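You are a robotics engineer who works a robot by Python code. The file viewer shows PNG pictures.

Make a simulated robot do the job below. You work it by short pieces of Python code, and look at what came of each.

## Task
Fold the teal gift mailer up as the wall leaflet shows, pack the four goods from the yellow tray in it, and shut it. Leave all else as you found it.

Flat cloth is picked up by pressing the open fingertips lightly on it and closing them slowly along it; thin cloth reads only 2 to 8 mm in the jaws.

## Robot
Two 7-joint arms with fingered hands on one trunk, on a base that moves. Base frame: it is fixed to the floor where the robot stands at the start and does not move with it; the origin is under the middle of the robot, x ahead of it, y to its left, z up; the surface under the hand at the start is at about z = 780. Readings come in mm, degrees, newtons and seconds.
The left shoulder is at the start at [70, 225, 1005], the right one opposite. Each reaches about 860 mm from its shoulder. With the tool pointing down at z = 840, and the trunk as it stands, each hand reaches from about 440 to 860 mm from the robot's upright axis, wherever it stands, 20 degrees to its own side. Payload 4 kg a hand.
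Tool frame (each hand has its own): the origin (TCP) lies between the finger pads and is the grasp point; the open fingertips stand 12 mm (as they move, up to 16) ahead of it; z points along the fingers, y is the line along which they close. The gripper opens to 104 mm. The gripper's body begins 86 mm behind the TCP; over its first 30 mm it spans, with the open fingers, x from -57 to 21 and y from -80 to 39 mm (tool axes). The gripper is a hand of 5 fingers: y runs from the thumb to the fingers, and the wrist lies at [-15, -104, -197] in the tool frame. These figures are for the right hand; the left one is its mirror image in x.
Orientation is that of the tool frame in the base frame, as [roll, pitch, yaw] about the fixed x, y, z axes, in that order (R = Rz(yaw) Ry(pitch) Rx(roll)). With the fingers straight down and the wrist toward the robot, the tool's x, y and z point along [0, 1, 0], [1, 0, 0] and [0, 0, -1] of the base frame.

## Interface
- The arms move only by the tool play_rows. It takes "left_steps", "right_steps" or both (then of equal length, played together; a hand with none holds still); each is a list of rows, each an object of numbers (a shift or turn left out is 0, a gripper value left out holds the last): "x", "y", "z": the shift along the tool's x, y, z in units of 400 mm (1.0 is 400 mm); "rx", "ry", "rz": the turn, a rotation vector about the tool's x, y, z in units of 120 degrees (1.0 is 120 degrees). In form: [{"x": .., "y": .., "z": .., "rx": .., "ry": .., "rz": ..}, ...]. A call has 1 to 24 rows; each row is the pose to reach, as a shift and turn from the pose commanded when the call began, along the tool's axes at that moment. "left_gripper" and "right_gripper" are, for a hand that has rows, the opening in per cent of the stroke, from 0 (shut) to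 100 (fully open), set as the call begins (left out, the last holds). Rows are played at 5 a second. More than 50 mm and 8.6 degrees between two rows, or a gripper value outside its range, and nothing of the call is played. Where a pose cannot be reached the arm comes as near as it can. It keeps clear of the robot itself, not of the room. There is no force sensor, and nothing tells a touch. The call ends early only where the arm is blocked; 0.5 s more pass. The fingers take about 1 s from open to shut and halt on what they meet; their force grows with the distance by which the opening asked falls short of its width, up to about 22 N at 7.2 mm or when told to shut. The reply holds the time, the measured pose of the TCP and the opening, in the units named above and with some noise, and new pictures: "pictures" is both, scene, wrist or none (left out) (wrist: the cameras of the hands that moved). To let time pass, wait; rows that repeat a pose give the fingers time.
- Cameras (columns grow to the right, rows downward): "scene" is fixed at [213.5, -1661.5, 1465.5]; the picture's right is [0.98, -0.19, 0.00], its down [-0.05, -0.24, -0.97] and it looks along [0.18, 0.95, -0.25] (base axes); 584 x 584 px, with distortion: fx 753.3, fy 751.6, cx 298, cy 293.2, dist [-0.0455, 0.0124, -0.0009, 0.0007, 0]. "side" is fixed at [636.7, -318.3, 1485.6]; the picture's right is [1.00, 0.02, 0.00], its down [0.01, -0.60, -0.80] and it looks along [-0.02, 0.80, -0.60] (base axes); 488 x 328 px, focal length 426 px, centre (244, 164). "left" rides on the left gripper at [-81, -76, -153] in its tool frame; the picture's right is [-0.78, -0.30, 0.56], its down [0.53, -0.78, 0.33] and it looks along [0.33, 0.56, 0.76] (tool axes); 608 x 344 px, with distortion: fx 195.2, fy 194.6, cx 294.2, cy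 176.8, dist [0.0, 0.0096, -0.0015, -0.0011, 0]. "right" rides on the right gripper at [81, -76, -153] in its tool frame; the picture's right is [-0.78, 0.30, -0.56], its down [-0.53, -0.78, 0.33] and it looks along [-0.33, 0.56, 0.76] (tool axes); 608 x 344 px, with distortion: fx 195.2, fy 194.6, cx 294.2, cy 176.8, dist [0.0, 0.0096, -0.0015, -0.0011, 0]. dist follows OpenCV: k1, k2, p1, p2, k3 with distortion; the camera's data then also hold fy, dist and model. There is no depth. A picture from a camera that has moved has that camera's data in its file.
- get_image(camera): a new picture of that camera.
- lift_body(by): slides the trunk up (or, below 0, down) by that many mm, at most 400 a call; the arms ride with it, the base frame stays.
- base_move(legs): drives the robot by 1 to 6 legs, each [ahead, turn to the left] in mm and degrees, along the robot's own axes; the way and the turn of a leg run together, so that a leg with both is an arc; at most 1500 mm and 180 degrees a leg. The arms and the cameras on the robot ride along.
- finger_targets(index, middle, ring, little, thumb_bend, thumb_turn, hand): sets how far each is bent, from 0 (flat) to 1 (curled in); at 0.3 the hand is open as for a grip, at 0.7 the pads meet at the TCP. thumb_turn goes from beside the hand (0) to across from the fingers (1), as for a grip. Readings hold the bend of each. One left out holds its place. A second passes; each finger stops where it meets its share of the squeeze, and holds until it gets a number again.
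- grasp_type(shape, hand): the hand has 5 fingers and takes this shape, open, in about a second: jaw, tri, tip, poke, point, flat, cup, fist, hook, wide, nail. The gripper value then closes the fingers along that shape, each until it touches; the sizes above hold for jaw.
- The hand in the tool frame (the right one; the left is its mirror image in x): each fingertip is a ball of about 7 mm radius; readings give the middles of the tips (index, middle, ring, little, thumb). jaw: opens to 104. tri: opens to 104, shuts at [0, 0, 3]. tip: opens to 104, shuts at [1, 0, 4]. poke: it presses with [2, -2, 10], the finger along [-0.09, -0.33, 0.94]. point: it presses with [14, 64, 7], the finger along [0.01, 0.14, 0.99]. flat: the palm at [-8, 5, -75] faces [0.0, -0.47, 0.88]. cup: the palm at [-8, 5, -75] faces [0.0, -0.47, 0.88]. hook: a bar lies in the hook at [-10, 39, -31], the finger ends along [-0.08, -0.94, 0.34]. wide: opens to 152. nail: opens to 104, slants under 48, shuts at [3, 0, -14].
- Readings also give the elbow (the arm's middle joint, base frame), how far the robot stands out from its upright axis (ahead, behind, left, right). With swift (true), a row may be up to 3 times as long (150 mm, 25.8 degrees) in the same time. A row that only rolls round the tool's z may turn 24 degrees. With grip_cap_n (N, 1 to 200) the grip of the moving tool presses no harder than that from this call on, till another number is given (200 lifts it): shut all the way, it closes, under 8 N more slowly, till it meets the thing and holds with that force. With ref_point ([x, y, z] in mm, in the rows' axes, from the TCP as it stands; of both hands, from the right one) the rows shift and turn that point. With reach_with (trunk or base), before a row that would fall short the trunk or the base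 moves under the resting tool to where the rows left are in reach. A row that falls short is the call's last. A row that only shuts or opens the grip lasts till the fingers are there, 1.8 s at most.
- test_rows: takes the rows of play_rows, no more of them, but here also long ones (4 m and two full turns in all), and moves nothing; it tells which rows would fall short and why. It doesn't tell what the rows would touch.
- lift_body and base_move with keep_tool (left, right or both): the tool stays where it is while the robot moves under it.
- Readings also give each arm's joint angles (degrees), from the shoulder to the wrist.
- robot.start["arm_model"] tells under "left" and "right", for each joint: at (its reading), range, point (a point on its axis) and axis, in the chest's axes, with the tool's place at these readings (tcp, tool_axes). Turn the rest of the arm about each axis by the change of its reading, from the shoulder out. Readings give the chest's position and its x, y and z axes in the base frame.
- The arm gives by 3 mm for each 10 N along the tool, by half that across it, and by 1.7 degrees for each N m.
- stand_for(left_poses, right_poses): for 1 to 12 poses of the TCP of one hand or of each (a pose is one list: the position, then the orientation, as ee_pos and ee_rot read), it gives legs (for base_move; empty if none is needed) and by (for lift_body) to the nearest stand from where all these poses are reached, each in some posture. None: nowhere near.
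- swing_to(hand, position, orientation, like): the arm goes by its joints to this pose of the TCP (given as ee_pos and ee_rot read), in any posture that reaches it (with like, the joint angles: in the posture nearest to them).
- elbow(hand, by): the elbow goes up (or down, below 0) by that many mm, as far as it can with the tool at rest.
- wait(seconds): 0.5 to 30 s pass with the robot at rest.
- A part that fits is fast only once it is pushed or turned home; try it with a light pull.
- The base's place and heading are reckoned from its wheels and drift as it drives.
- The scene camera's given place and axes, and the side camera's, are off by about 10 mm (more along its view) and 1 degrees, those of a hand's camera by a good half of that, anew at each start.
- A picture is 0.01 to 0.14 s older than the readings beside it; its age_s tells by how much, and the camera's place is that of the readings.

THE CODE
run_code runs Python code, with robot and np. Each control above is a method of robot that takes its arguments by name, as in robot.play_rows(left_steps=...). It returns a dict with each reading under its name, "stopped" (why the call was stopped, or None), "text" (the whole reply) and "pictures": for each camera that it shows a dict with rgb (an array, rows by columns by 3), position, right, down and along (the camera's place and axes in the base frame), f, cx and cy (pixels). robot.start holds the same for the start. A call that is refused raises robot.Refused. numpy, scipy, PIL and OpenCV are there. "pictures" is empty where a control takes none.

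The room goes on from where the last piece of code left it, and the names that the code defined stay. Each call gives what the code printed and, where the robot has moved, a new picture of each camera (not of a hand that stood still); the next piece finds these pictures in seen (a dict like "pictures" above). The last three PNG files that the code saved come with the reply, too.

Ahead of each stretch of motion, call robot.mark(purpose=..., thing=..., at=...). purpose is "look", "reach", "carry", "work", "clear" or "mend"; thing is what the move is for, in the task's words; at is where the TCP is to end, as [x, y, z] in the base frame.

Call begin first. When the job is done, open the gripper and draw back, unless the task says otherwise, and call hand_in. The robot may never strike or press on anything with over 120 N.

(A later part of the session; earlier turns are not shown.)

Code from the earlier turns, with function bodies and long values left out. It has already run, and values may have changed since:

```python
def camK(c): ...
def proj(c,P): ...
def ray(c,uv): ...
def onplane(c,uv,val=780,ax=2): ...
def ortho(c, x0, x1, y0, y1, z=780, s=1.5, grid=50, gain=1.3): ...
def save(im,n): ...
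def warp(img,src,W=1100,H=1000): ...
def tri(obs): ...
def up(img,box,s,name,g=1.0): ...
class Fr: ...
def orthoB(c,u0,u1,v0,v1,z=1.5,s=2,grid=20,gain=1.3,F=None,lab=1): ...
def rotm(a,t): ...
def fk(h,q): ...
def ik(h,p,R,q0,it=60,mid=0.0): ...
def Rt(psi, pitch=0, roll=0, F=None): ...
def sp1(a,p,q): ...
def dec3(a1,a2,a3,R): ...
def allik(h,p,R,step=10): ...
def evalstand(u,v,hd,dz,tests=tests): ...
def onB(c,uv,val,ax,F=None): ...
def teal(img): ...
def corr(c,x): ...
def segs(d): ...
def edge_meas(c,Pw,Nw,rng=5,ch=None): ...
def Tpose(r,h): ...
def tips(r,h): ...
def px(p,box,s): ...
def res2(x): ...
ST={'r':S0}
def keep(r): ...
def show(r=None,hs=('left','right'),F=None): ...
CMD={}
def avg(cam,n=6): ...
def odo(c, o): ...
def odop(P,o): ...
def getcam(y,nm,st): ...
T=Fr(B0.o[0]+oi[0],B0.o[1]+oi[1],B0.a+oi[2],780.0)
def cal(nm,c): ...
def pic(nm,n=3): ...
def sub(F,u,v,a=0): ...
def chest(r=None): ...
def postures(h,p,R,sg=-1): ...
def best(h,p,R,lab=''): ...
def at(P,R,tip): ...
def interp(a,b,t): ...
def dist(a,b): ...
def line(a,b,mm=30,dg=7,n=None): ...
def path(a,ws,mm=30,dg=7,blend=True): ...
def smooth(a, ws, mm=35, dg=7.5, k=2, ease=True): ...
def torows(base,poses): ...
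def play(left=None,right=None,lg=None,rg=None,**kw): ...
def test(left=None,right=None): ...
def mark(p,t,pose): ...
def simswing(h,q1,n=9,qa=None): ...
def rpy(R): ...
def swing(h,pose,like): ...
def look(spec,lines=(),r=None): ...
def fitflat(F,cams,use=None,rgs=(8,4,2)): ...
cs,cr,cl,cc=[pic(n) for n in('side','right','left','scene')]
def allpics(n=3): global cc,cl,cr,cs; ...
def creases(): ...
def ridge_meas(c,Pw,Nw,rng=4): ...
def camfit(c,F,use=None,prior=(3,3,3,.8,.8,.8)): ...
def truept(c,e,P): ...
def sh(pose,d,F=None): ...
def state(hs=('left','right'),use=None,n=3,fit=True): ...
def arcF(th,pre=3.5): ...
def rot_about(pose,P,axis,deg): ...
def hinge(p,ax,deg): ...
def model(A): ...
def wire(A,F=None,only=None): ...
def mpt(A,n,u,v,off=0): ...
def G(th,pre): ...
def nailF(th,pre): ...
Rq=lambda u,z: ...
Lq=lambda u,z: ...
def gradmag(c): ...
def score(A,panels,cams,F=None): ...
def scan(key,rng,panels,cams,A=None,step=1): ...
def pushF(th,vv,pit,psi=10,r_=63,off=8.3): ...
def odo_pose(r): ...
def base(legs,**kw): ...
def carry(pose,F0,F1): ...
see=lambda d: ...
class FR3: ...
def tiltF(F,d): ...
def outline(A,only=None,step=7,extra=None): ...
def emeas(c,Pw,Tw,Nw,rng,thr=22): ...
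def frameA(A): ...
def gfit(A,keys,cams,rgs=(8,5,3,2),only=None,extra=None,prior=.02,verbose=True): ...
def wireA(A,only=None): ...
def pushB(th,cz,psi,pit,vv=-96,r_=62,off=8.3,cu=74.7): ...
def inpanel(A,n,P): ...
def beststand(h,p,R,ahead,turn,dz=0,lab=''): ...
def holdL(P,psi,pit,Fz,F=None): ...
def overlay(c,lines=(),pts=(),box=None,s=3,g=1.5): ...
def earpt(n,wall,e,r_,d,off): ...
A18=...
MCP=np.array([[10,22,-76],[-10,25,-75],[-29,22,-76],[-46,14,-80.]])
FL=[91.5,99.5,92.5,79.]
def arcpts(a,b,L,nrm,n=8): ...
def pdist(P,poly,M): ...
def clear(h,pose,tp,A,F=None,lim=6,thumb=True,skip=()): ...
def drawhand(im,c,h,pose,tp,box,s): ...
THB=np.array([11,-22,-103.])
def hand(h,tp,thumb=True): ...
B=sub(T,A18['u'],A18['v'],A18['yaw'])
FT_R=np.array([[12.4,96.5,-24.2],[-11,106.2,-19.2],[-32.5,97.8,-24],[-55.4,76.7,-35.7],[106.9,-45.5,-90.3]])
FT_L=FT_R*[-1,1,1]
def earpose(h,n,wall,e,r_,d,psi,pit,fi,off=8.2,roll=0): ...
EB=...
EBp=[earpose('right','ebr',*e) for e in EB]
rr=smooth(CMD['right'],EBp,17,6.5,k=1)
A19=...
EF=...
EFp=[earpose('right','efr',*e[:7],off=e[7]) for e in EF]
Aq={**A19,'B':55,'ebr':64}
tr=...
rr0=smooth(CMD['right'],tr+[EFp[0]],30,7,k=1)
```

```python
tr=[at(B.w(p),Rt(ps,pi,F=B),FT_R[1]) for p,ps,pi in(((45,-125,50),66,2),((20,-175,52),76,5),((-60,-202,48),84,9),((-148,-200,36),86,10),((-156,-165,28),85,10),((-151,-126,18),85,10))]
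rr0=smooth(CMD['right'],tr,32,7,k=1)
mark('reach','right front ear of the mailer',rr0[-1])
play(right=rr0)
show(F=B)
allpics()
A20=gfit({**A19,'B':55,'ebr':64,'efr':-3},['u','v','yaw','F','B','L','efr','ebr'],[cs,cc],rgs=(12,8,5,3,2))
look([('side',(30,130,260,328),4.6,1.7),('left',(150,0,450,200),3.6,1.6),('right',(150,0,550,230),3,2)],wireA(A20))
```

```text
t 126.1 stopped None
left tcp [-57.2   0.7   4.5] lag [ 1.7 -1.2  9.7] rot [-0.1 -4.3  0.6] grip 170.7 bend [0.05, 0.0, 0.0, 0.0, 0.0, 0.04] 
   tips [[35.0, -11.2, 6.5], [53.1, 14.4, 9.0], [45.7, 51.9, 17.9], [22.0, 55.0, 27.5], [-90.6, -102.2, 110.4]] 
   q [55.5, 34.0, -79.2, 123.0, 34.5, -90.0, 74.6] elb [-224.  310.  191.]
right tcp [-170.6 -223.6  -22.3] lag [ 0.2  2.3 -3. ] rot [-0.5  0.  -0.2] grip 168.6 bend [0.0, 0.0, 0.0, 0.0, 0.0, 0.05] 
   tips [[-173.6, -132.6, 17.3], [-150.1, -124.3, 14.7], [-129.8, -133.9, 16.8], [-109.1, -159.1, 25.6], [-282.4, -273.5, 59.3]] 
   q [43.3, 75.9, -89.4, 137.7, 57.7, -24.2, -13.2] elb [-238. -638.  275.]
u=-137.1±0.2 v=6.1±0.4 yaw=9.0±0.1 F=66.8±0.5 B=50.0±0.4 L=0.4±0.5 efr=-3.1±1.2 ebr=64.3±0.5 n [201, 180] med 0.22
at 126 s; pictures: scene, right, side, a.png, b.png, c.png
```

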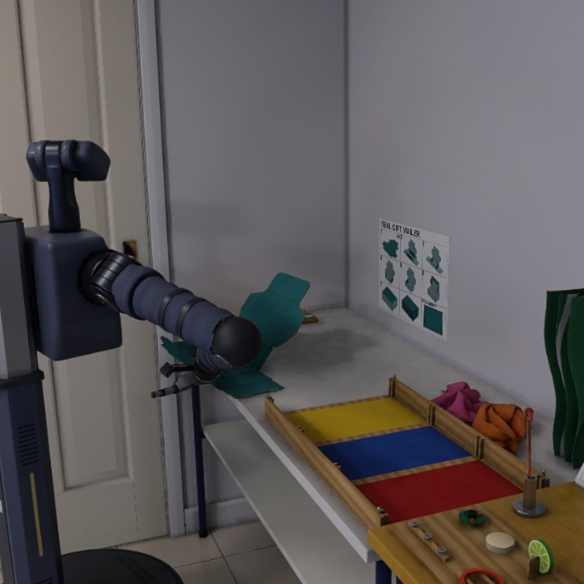

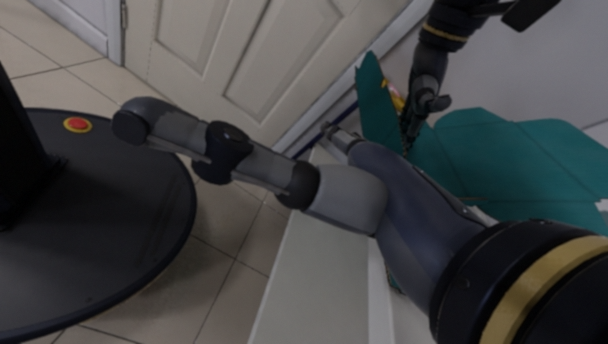

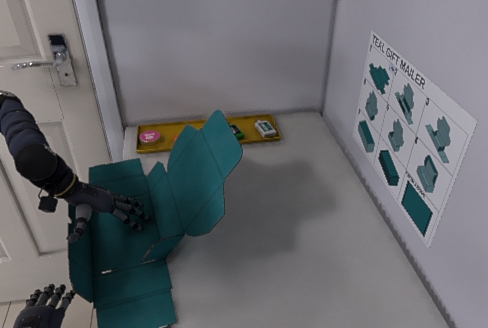

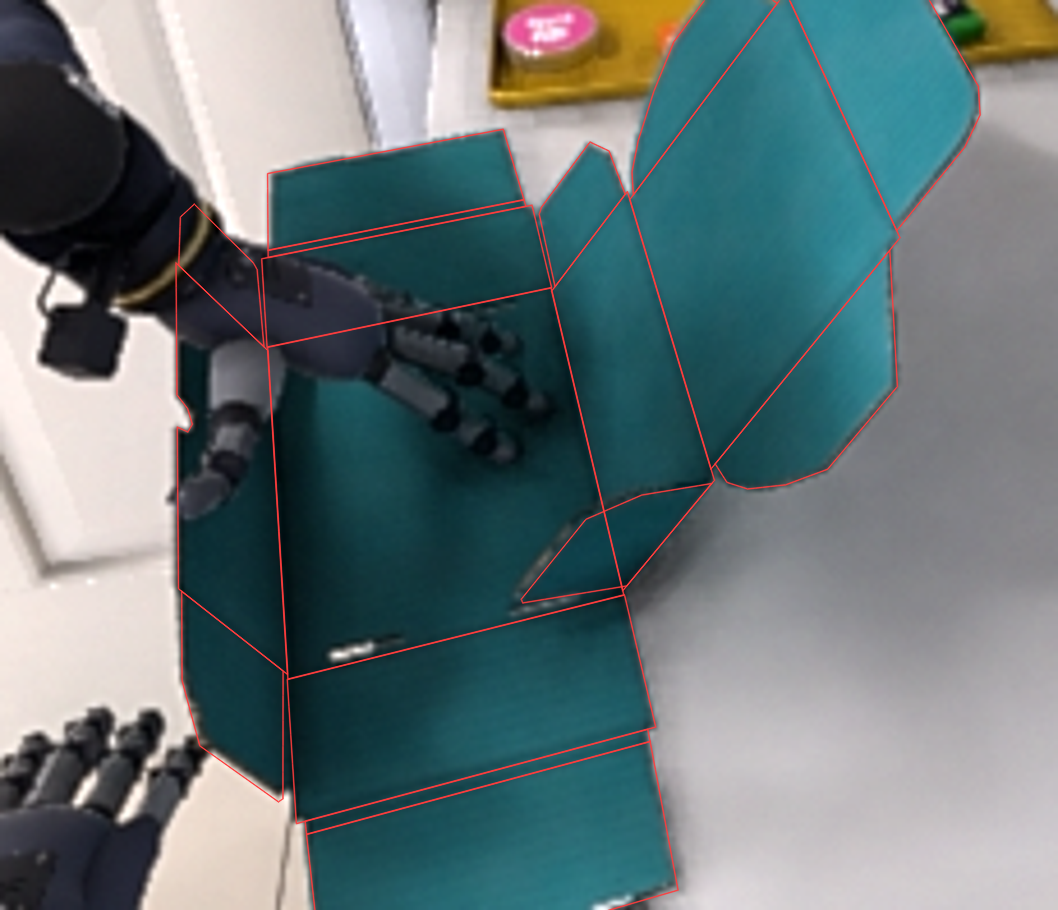

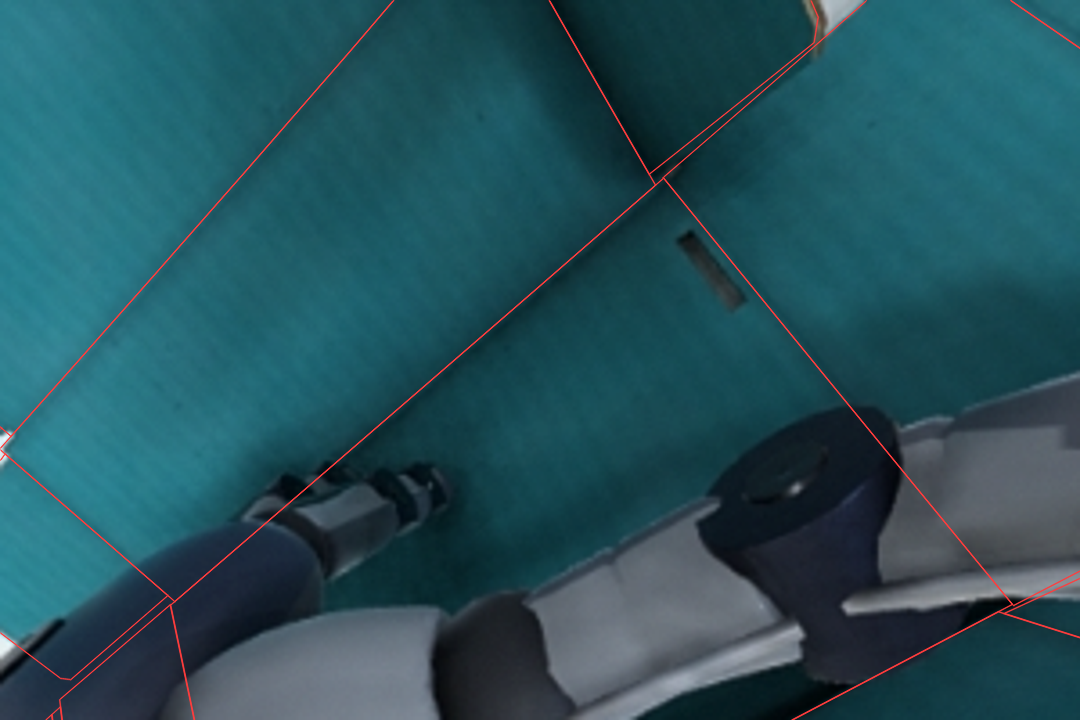

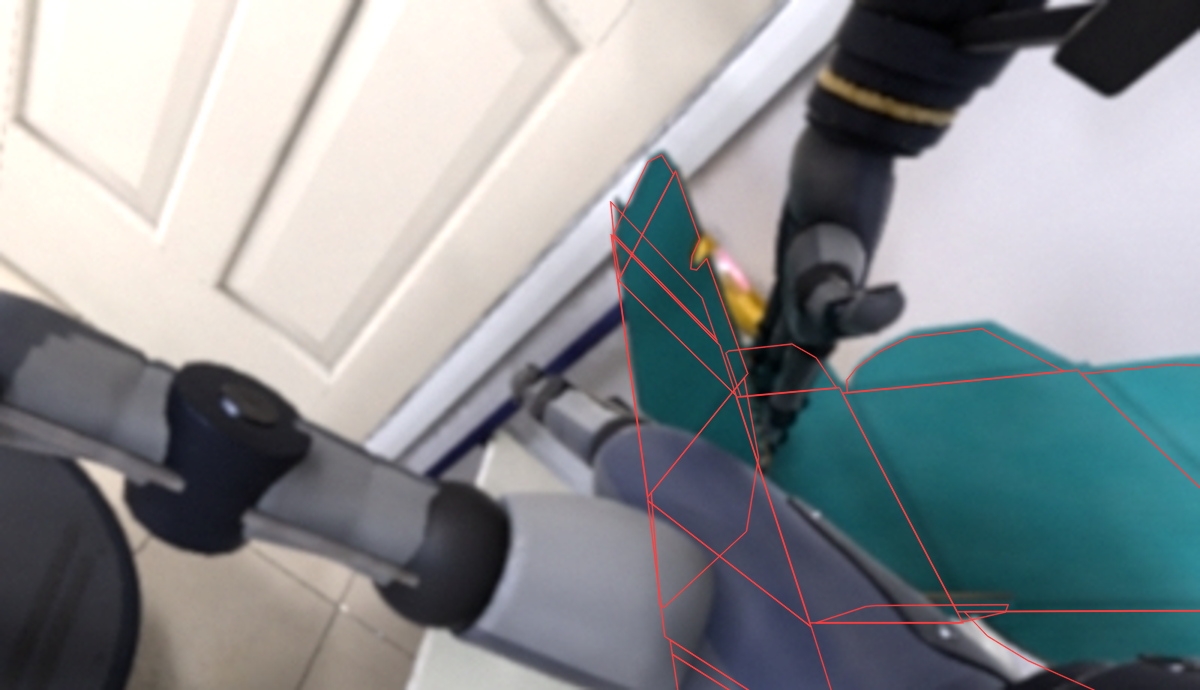

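```python
rr=smooth(CMD['right'],EFp[1:],17,6.5,k=1); print(len(rr))
mark('work','right front ear of the mailer',rr[-1])
play(right=rr)
show(F=B)
allpics()
A21=gfit({**A20,'F':64,'efr':128},['u','v','yaw','F','B','L'],[cs,cc],rgs=(12,8,5,3,2),only=['F','K','efl','ebl','Sl','Sr','Il','Ir','Dl','Dr'])
look([('side',(30,130,260,328),4.6,1.7),('right',(150,0,450,200),4,2)],wireA(A21))
```

```text
12
t 129.1 stopped None
left tcp [-57.    2.4   6.4] lag [ 1.9  0.5 11.6] rot [ 0.2 -4.6  0.7] grip 170.8 bend [0.06, 0.0, 0.0, 0.0, 0.0, 0.04] 
   tips [[34.1, -9.2, 8.4], [51.1, 15.8, 8.9], [45.7, 53.6, 20.6], [21.9, 56.7, 30.1], [-90.3, -101.6, 109.3]] 
   q [55.6, 33.9, -79.3, 122.9, 34.2, -90.0, 74.6] elb [-226.  306.  188.]
right tcp [ -25.  -185.3   19.7] lag [-0.3  0.8 -2.5] rot [-0.1  0.2 -0.5] grip 168.6 bend [0.0, 0.01, 0.0, 0.0, 0.0, 0.05] 
   tips [[-68.5, -101.0, 48.9], [-50.5, -83.9, 44.5], [-28.5, -83.2, 47.9], [0.8, -95.8, 59.2], [-107.2, -269.7, 107.9]] 
   q [64.3, 52.6, -81.6, 106.8, 105.3, -58.0, -58.6] elb [-119. -553.  256.]
u=-136.1±0.2 v=6.1±0.4 yaw=9.5±0.1 F=66.4±0.4 B=50.3±0.4 L=-0.0±0.6 n [172, 181] med 0.22
at 129 s; pictures: scene, right, side, a.png, b.png
```

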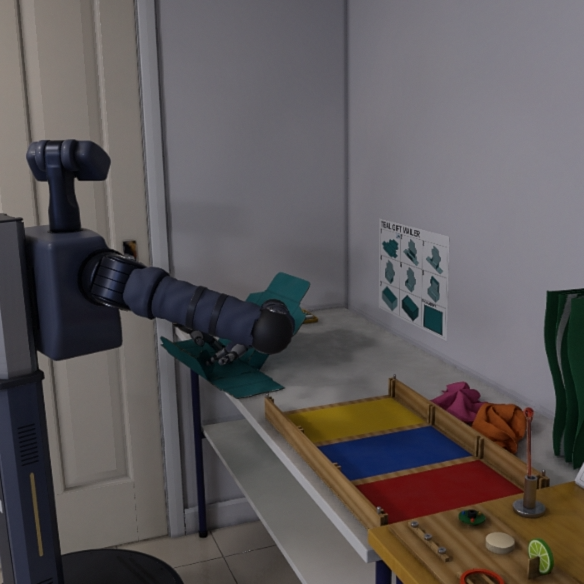

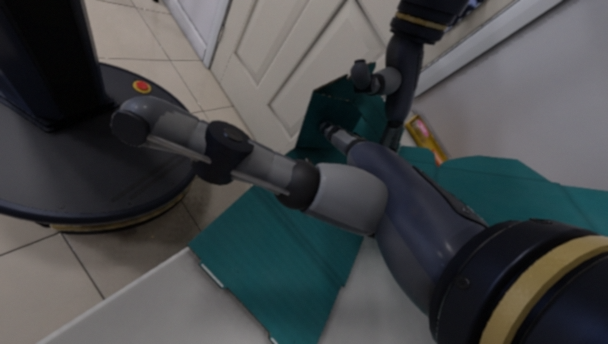

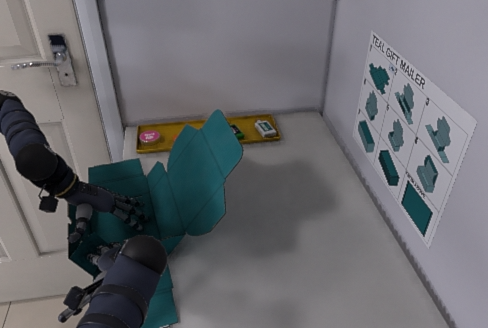

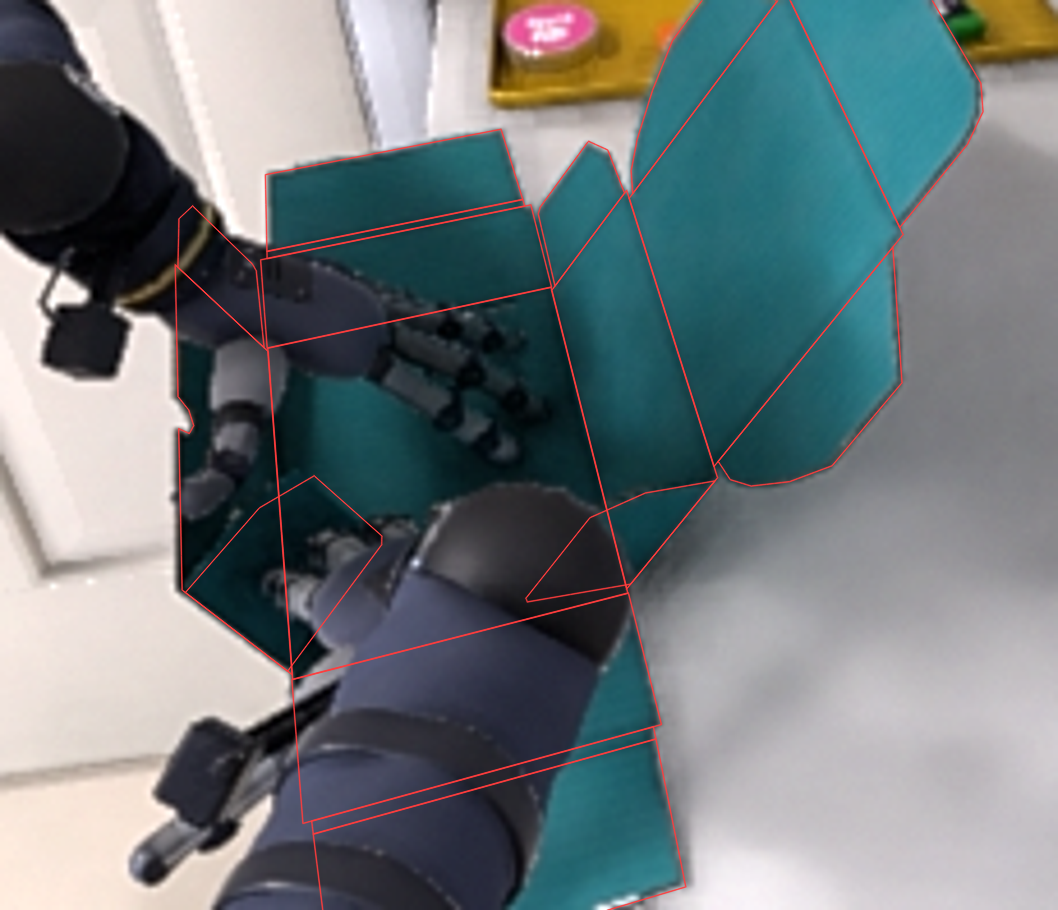

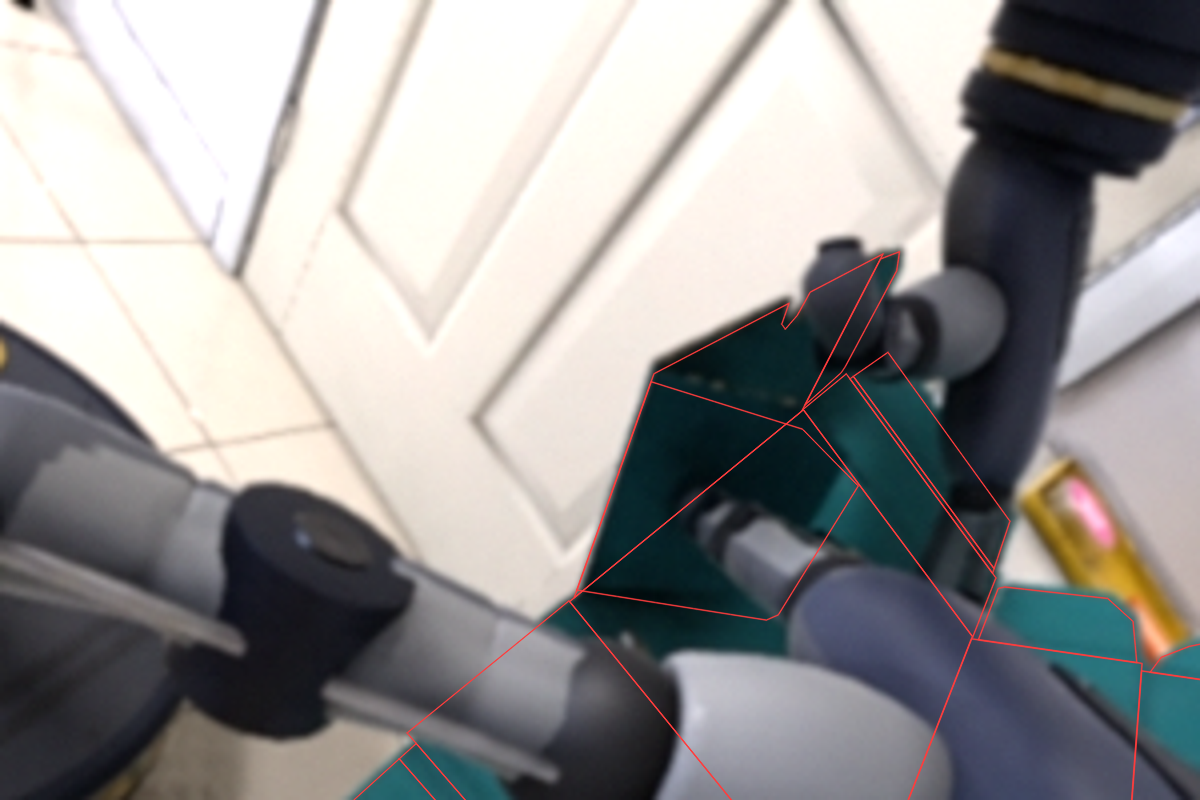

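```python
B=sub(T,A21['u'],A21['v'],A21['yaw'])
Aq={**A21,'F':66.5,'B':50,'ebr':65,'efr':67,'ebl':-1,'efl':-1}
FT_Lc=np.array(ST['r']['left_fingertips'])
def pin(h,P,psi,pit,Fz):
    tip=FT_R[1] if h=='right' else FT_L[1]
    act=at(B.w(P),Rt(psi,pit,F=B),tip); return (act[0]+[0,0,-0.3*Fz],Rt(psi,pit-1.7*Fz*0.1,F=B))
def fp(h,P,psi,pit,fi=1,roll=0): return at(B.w(P),Rt(psi,pit,roll,F=B),(FT_R if h=='right' else FT_L)[fi])
wr=[fp('right',*a) for a in(((-38,-125,55),105,0),((-20,-158,85),95,-6),((5,-110,112),80,-12),((22,-45,55),72,-15),((25,-25,14),70,-15))]
rr=smooth(CMD['right'],wr,32,7,k=1)+[pin('right',(25,-25,9),70,-15,14),pin('right',(25,-25,9),70,-15,30)]
e0=earpt('ebl',50,0,34,52,13); print(e0.round(1))
wl=[fp('left',*a) for a in(((48,30,35),-4,-9),((40,130,50),-45,-11),((70,205,48),-85,-12),((128,205,30),-98,-10))]+[fp('left',e0+[0,0,1.5],-100,-8,0)]
ll=smooth(CMD['left'],wl,32,7.5,k=1)
def hh(pl,pr,tl,tr_):
    a,ra,_=hand('left',tl); b,rb,_=hand('right',tr_); a=a@pl[1].T+pl[0]; b=b@pr[1].T+pr[0]
    return (np.linalg.norm(a[:,None]-b[None],axis=2)-ra[:,None]-rb[None]).min()
print(len(ll),len(rr))
for i in range(max(len(ll),len(rr))):
    a=ll[min(i,len(ll)-1)];b=rr[min(i,len(rr)-1)]
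    print(i,'L',B.l(a[0]+a[1]@FT_L[1]).round(),clear('left',a,FT_Lc,Aq,lim=8),'R',B.l(b[0]+b[1]@FT_R[1]).round(),clear('right',b,FT_R,Aq,lim=8),round(hh(a,b,FT_Lc,FT_R)))
test(left=ll,right=rr); best('left',*ll[-1]);
```

```text
[106.5 162.3  18.7]
18 13
0 L [48. 20.  6.] ['floor:m8 -3', 'table:m8 -1'] R [-49. -98.  50.] ['efr:i7 -7'] 51
1 L [49. 33. 32.] [] R [ -38. -123.   57.] ['efr:m6 -5'] 96
2 L [51. 50. 38.] [] R [ -28. -143.   72.] ['efr:m8 1'] 138
3 L [51. 66. 41.] [] R [ -18. -149.   87.] [] 177
4 L [50. 83. 43.] [] R [  -8. -133.   98.] [] 196
5 L [ 47. 101.  46.] [] R [   3. -113.  106.] [] 198
6 L [ 43. 119.  48.] [] R [ 11. -89.  93.] [] 191
7 L [ 44. 134.  50.] [] R [ 16. -66.  74.] [] 184
8 L [ 51. 145.  49.] [] R [ 21. -46.  53.] [] 177
9 L [ 57. 157.  49.] [] R [ 24. -31.  27.] [] 178
10 L [ 62. 171.  49.] [] R [ 25. -25.  14.] ['floor:m8 5', 'table:m8 7'] 188
11 L [ 66. 186.  48.] [] R [ 25. -25.   0.] ['floor:m8 -7', 'table:m8 -7'] 206
12 L [ 72. 201.  47.] ['WALL 35'] R [ 25. -26. -10.] ['floor:m7 -7', 'table:m8 -17'] 224
13 L [ 91. 204.  42.] ['WALL 23'] R [ 25. -26. -10.] ['floor:m7 -7', 'table:m8 -17'] 231
14 L [111. 204.  35.] ['WALL 15'] R [ 25. -26. -10.] ['floor:m7 -7', 'table:m8 -17'] 236
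15 L [127. 192.  27.] ['WALL 21'] R [ 25. -26. -10.] ['floor:m7 -7', 'table:m8 -17'] 229
16 L [128. 164.  18.] ['ebl:i7 3'] R [ 25. -26. -10.] ['floor:m7 -7', 'table:m8 -17'] 204
17 L [128. 149.  14.] ['ebl:i6 -5', 'table:i8 6'] R [ 25. -26. -10.] ['floor:m7 -7', 'table:m8 -17'] 191
every row is in reach
left fingertips at the last pose, as now bent (base frame): [[379.0, 564.0, 809.0], [407.0, 552.0, 810.0], [443.0, 563.0, 824.0], [441.0, 587.0, 833.0], [262.0, 670.0, 905.0]]
right fingertips at the last pose, as now bent (base frame): [[354.0, 340.0, 775.0], [377.0, 347.0, 767.0], [399.0, 342.0, 774.0], [421.0, 326.0, 793.0], [259.0, 229.0, 886.0]]
 left unreachable
at 129 s; pictures: scene, side
```

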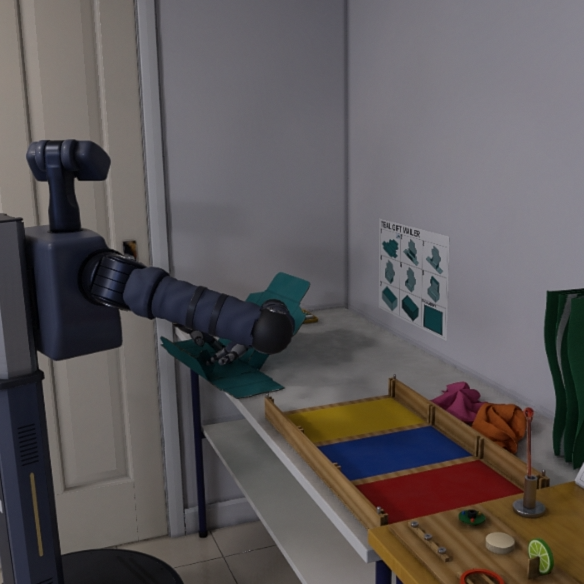

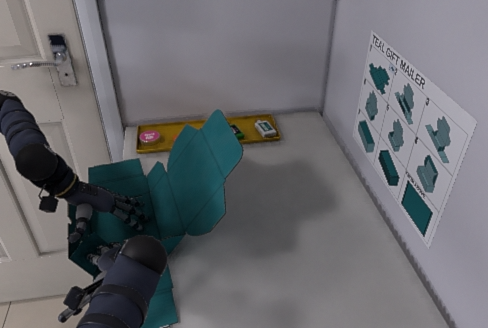

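```python
wl=[fp('left',*a) for a in(((48,30,35),-4,-9),((45,135,48),-40,-13),((75,198,42),-68,-16),((138,194,24),-78,-16))]+[fp('left',(122,166,16),-82,-14,0)]
ll=smooth(CMD['left'],wl,32,7.8,k=1)
for i in range(len(ll)):
    a=ll[i]; print(i,'L',B.l(a[0]+a[1]@FT_L[0]).round(),clear('left',a,FT_Lc,Aq,lim=9),T.l(a[0]+a[1]@[15,-104,-197]).round())
best('left',*ll[-1])
EL=[(52,18,30,60,-86,-12,0,9),(55,38,30,55,-92,-10,0,8.2),(56,58,30,46,-96,-6,1,8.2),(55,77,30,47,-96,-2,1,8.2),(54,96,30,48,-88,0,1,8.2),(52,115,30,48,-74,0,1,8.2),(50,133,30,48,-62,0,1,8.2)]
ELp=[earpose('left','ebl',*e[:7],off=e[7]) for e in EL]
for e,p in zip(EL,ELp):
    print(e,B.l(p[0]+p[1]@FT_L[1]).round(),clear('left',p,FT_Lc,{**Aq,'B':e[0],'ebl':e[1]},lim=8),round(hh(p,rr[-1],FT_Lc,FT_R)))
test(left=ll[::2]+ELp)
```

```text
0 L [39. -3. 13.] ['floor:m8 -2', 'table:m8 -0'] [-260.   14.  224.]
1 L [38. 12. 39.] [] [-271.   40.  243.]
2 L [38. 32. 45.] [] [-271.   78.  249.]
3 L [36. 53. 47.] [] [-268.  117.  254.]
4 L [33. 74. 50.] [] [-264.  154.  259.]
5 L [29. 96. 52.] [] [-260.  191.  263.]
6 L [ 26. 118.  54.] [] [-253.  228.  267.]
7 L [ 31. 138.  54.] [] [-235.  261.  269.]
8 L [ 38. 156.  52.] [] [-213.  291.  270.]
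9 L [ 45. 177.  51.] [] [-191.  321.  270.]
10 L [ 56. 194.  48.] [] [-165.  345.  269.]
11 L [ 79. 196.  41.] ['ebl:m8 8'] [-131.  355.  263.]
12 L [103. 196.  34.] [] [-98. 361. 255.]
13 L [118. 178.  22.] ['ebl:i6 8', 'table:m8 8'] [-72. 352. 241.]
14 L [122. 166.  16.] ['ebl:i5 2', 'table:m8 2'] [-63. 344. 232.]
 left 29 mg 40 q [ 82  32 -98  42 118 -74 -87] elb [-359.  282.  302.] wrist [-63. 344. 232.]
(52, 18, 30, 60, -86, -12, 0, 9) [109. 163.  25.] ['ebl:i7 1'] 196
(55, 38, 30, 55, -92, -10, 0, 8.2) [ 93. 149.  36.] ['ebl:i6 4'] 179
(56, 58, 30, 46, -96, -6, 1, 8.2) [ 63. 142.  47.] ['ebl:m8 -1'] 167
(55, 77, 30, 47, -96, -2, 1, 8.2) [ 56. 129.  52.] ['ebl:m8 -0'] 156
(54, 96, 30, 48, -88, 0, 1, 8.2) [ 53. 113.  55.] ['ebl:m8 -0'] 142
(52, 115, 30, 48, -74, 0, 1, 8.2) [56. 97. 55.] ['ebl:m8 0'] 128
(50, 133, 30, 48, -62, 0, 1, 8.2) [63. 84. 52.] ['ebl:m8 1'] 113
every row is in reach
left fingertips at the last pose, as now bent (base frame): [[340.0, 458.0, 840.0], [369.0, 466.0, 844.0], [389.0, 498.0, 857.0], [372.0, 517.0, 862.0], [171.0, 480.0, 913.0]]
at 129 s; pictures: scene, side
```

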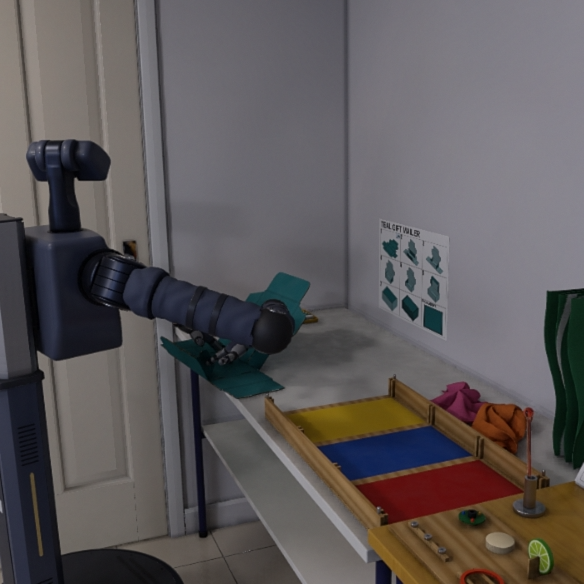

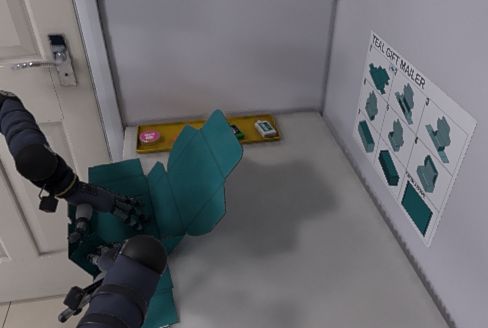

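```python
wl[-1]=fp('left',(124,168,20),-82,-14,0)
ll=smooth(CMD['left'],wl,32,7.8,k=1)
mark('reach','left rear ear of the mailer',ll[-1])
play(left=ll,right=rr)
show(F=B); print(ST['r']['left_fingertips'],ST['r']['right_fingertips'])
allpics()
A22=gfit(Aq,['u','v','yaw','F','B','L','efr','ebr','ebl','efl'],[cs,cc],rgs=(12,8,5,3,2))
SHOWTIPS=True
look([('side',(30,70,300,328),3.8,1.4),('left',(150,0,550,230),3,1.4)],wireA(A22))
```

```text
t 132.5 stopped None
left tcp [115.  270.2  36.1] lag [-7.5  1.9 16.2] rot [ 0.3 -2.9  1.1] grip 169.8 bend [0.1, 0.0, 0.0, 0.0, 0.0, 0.04] 
   tips [[117.3, 184.0, 25.8], [141.6, 165.6, 30.8], [179.5, 174.5, 44.0], [178.9, 197.5, 55.6], [3.8, 279.6, 136.4]] 
   q [72.8, 36.8, -71.6, 52.1, 96.5, -80.1, -79.5] elb [-198.  328.  269.]
right tcp [ -17.7 -119.4   12.8] lag [4.5 2.9 3.9] rot [ 3.1 -1.6 -0.4] grip 168.6 bend [0.0, 0.0, 0.0, 0.0, 0.0, 0.05] 
   tips [[5.7, -20.9, 8.7], [32.9, -16.4, 6.1], [48.0, -36.4, 7.2], [63.4, -60.3, 25.5], [-124.7, -98.5, 111.6]] 
   q [72.4, 35.7, -89.9, 110.3, 67.1, -66.0, 16.1] elb [ -69. -468.  260.]
[[-11.9, 85.3, -11.1], [9.4, 105.7, -20.2], [48.9, 100.3, -30.4], [52.5, 75.4, -36.0], [-103.0, -51.6, -96.1]] [[12.6, 97.4, -24.9], [-11.3, 111.3, -26.1], [-32.5, 98.2, -23.2], [-55.4, 76.7, -35.7], [106.9, -45.5, -90.3]]
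u=-138.0±0.2 v=15.1±0.3 yaw=8.3±0.1 F=64.7±0.3 B=49.7±0.4 L=0.5±0.5 efr=67.0±25.0 ebr=64.1±0.6 ebl=-0.1±0.6 efl=-0.8±0.4 n [188, 183] med 0.22
at 132 s; pictures: scene, right, left, side, a.png, b.png
```

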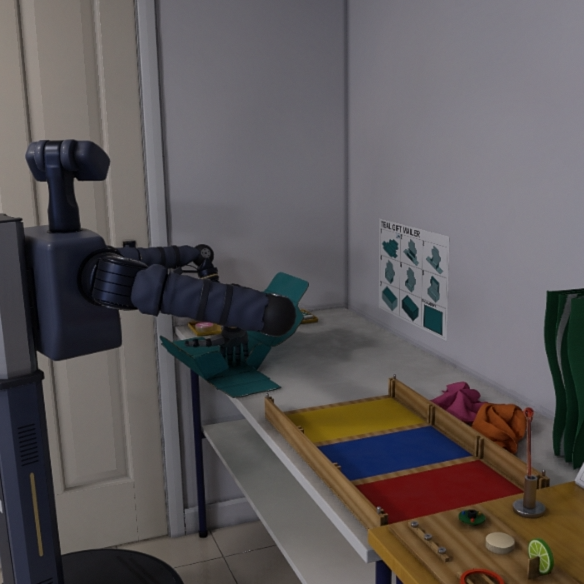

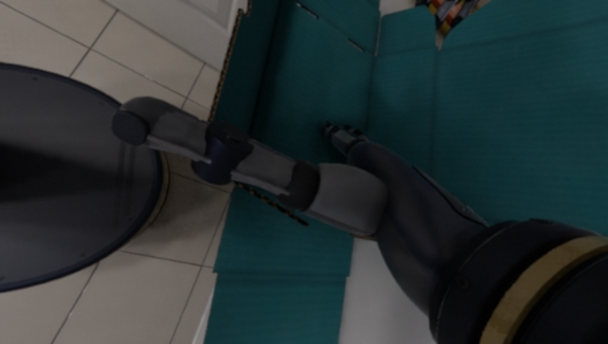

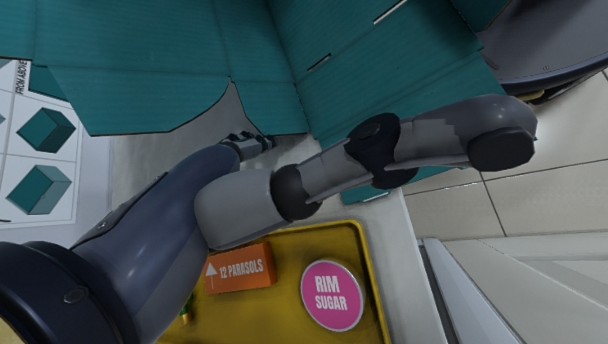

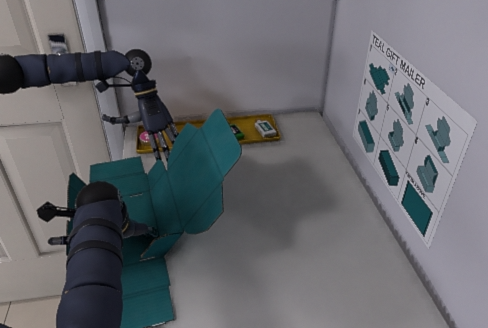

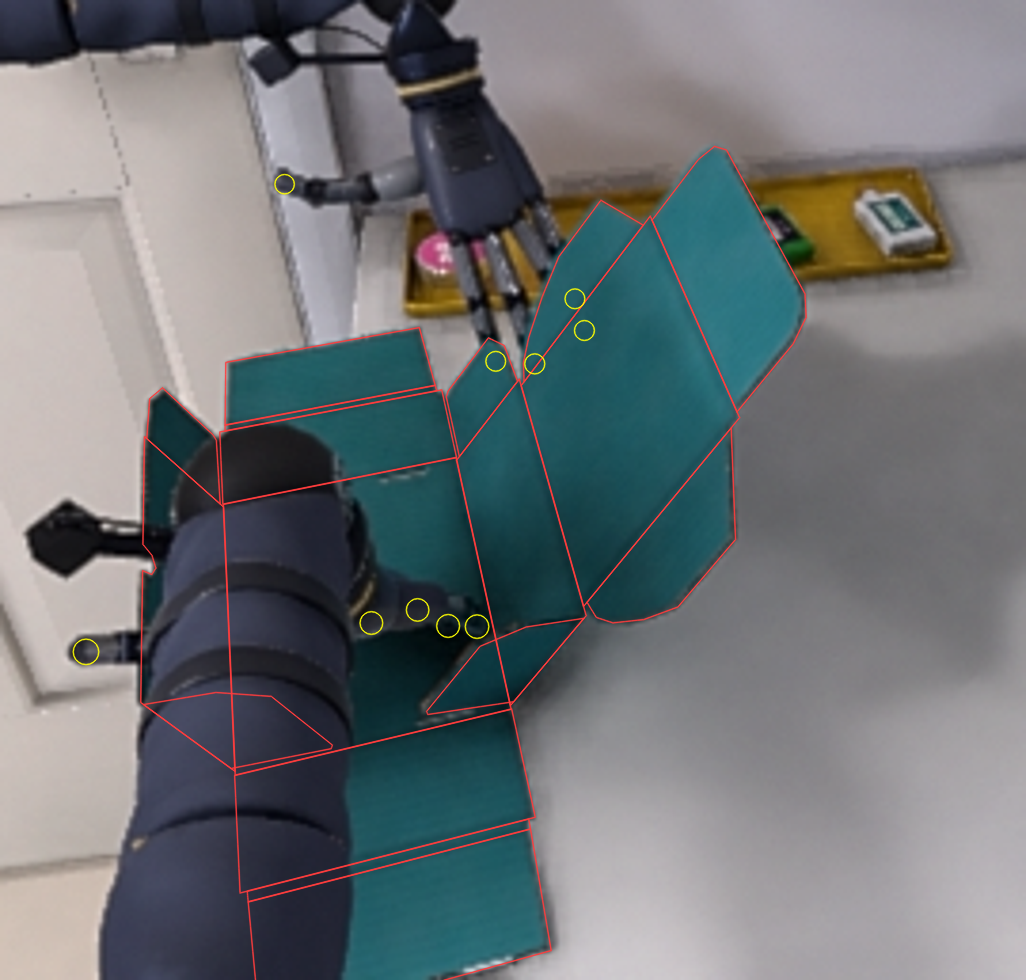

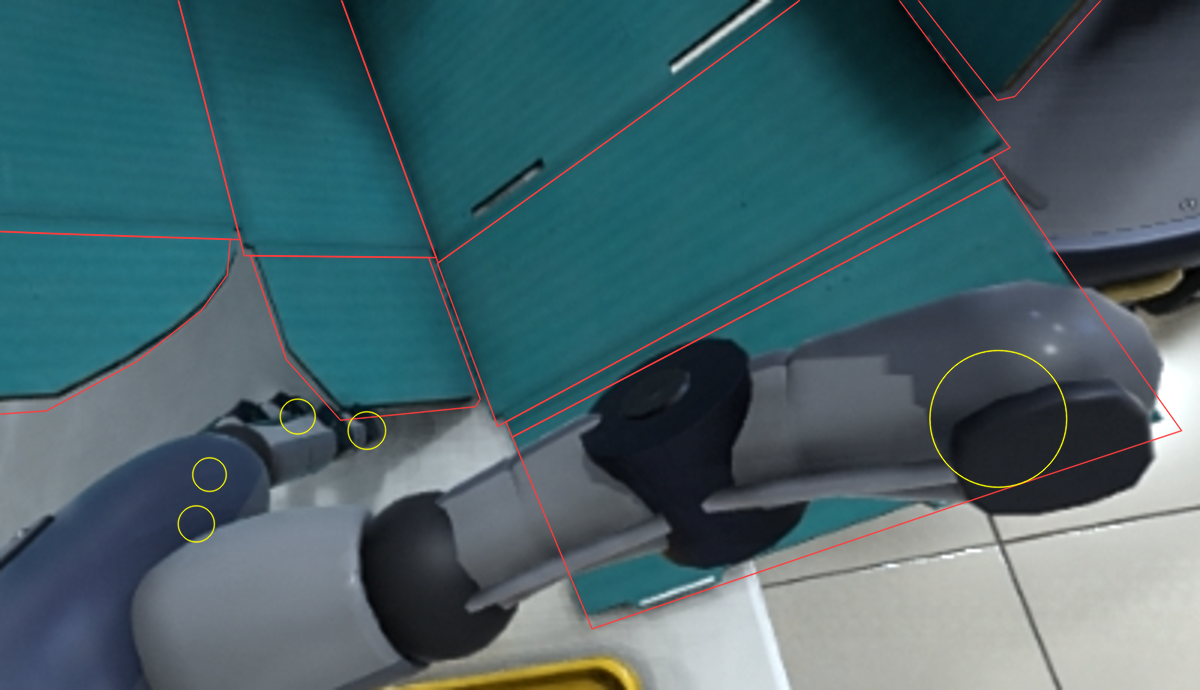

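```python
CMD['left']=Tpose(ST['r'],'left')
B=sub(T,A22['u'],A22['v'],A22['yaw'])
FT_L=np.array(ST['r']['left_fingertips']); FT_L[4]=[-104,-51,-96]
Aq=dict(A22)
print(B.l(tips(ST['r'],'left')).round(1),clear('left',CMD['left'],FT_L,Aq,lim=12))
EL=[(50,3,40,58,-82,-12,0,9),(52,20,33,60,-86,-12,0,8.5),(54,38,30,58,-92,-10,0,8.2),(55,58,30,42,-96,-6,1,8.2),(54,77,30,47,-94,-2,1,8.2),(53,96,30,48,-86,0,1,8.2),(51,115,30,48,-72,0,1,8.2),(50,133,30,48,-60,0,1,8.2)]
ELp=[earpose('left','ebl',*e[:7],off=e[7]) for e in EL]
for e,p in zip(EL,ELp):
    print(e,B.l(p[0]+p[1]@FT_L[1]).round(),clear('left',p,FT_L,{**Aq,'B':e[0],'ebl':e[1]},lim=8),round(hh(p,CMD['right'],FT_L,FT_R)))
ll=smooth(CMD['left'],ELp,17,6.5,k=1); print(len(ll)); test(left=ll)
```

```text
[[114.2 177.2  25.8]
 [138.9 159.3  30.8]
 [176.6 169.   44. ]
 [175.5 192.   55.6]
 [ -1.2 270.5 136.4]] ['ebl:i6 -3']
(50, 3, 40, 58, -82, -12, 0, 9) [129. 150.  34.] ['ebl:i7 -7'] 202
(52, 20, 33, 60, -86, -12, 0, 8.5) [108. 149.  41.] ['ebl:i7 -6'] 194
(54, 38, 30, 58, -92, -10, 0, 8.2) [ 89. 139.  49.] ['ebl:m6 -6'] 180
(55, 58, 30, 42, -96, -6, 1, 8.2) [ 66. 140.  45.] ['ebl:m8 -0'] 173
(54, 77, 30, 47, -94, -2, 1, 8.2) [ 57. 129.  53.] ['ebl:m8 0'] 164
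(53, 96, 30, 48, -86, 0, 1, 8.2) [ 54. 113.  56.] ['ebl:m8 0'] 150
(51, 115, 30, 48, -72, 0, 1, 8.2) [57. 97. 55.] ['ebl:m8 1'] 136
(50, 133, 30, 48, -60, 0, 1, 8.2) [63. 84. 52.] ['ebl:m8 1'] 122
11
every row is in reach
left fingertips at the last pose, as now bent (base frame): [[343.0, 472.0, 823.0], [373.0, 475.0, 831.0], [395.0, 508.0, 842.0], [378.0, 527.0, 847.0], [180.0, 493.0, 908.0]]
at 132 s; pictures: scene, side
```

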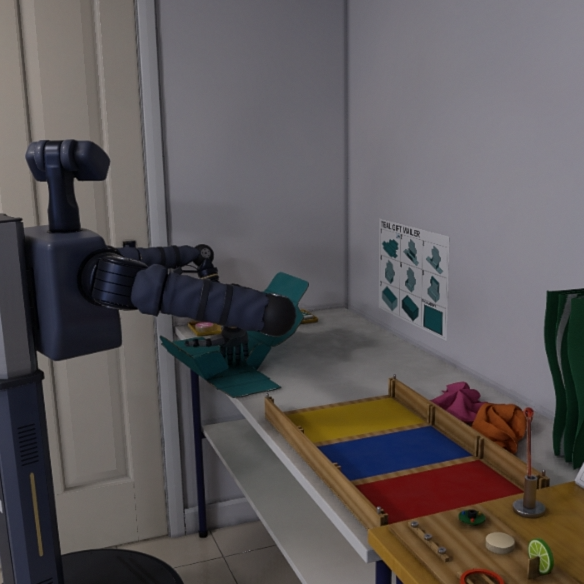

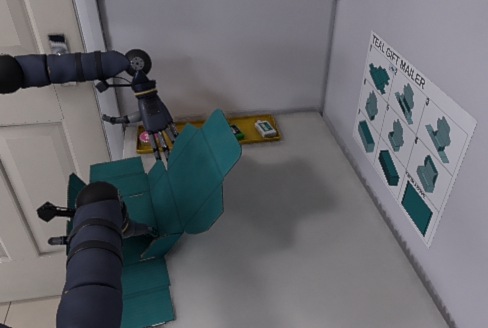

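```python
ws=[fp('left',(110,168,20),-82,-12,0),fp('left',(95,162,24),-84,-12,0)]+ELp[2:]
ll=smooth(CMD['left'],ws,16,6.5,k=1); print(len(ll))
mark('work','left rear ear of the mailer',ll[-1])
play(left=ll)
show(F=B)
allpics()
A23=gfit({**A22,'ebl':128},['u','v','yaw','F','B','L'],[cs,cc],rgs=(12,8,5,3,2),only=['F','K','efl','Sl','Sr','Il','Ir','Dl','Dr'])
SHOWTIPS=False
look([('side',(30,100,280,328),4,1.6),('right',(250,0,500,160),4.4,2)],wireA(A23))
```

```text
11
t 135.8 stopped None
left tcp [  4.8 174.3  30.4] lag [ 3.   3.9 -1. ] rot [-0.   0.1 -0.4] grip 169.9 bend [0.08, 0.0, 0.0, 0.0, 0.0, 0.04] 
   tips [[37.3, 92.5, 44.6], [76.2, 87.4, 57.6], [96.9, 111.3, 60.7], [87.7, 134.7, 66.3], [-110.0, 168.7, 127.9]] 
   q [58.4, 58.8, -68.3, 96.9, 98.0, -56.9, -43.1] elb [-321.  385.  255.]
right tcp [ -14.5 -128.8   12.8] lag [4.4 3.1 3.9] rot [ 3.2 -1.5 -0.4] grip 168.7 bend [0.0, 0.0, 0.0, 0.0, 0.0, 0.05] 
   tips [[6.8, -29.8, 8.7], [34.2, -24.5, 6.7], [49.5, -44.4, 7.2], [65.3, -68.0, 25.5], [-122.0, -110.0, 111.6]] 
   q [72.5, 35.6, -89.9, 110.3, 67.2, -66.1, 16.1] elb [ -61. -480.  261.]
u=-138.1±0.2 v=14.7±0.4 yaw=8.4±0.1 F=65.1±0.3 B=40.5±0.4 L=0.8±0.6 n [160, 177] med 0.21
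at 136 s; pictures: scene, left, side, a.png, b.png
```

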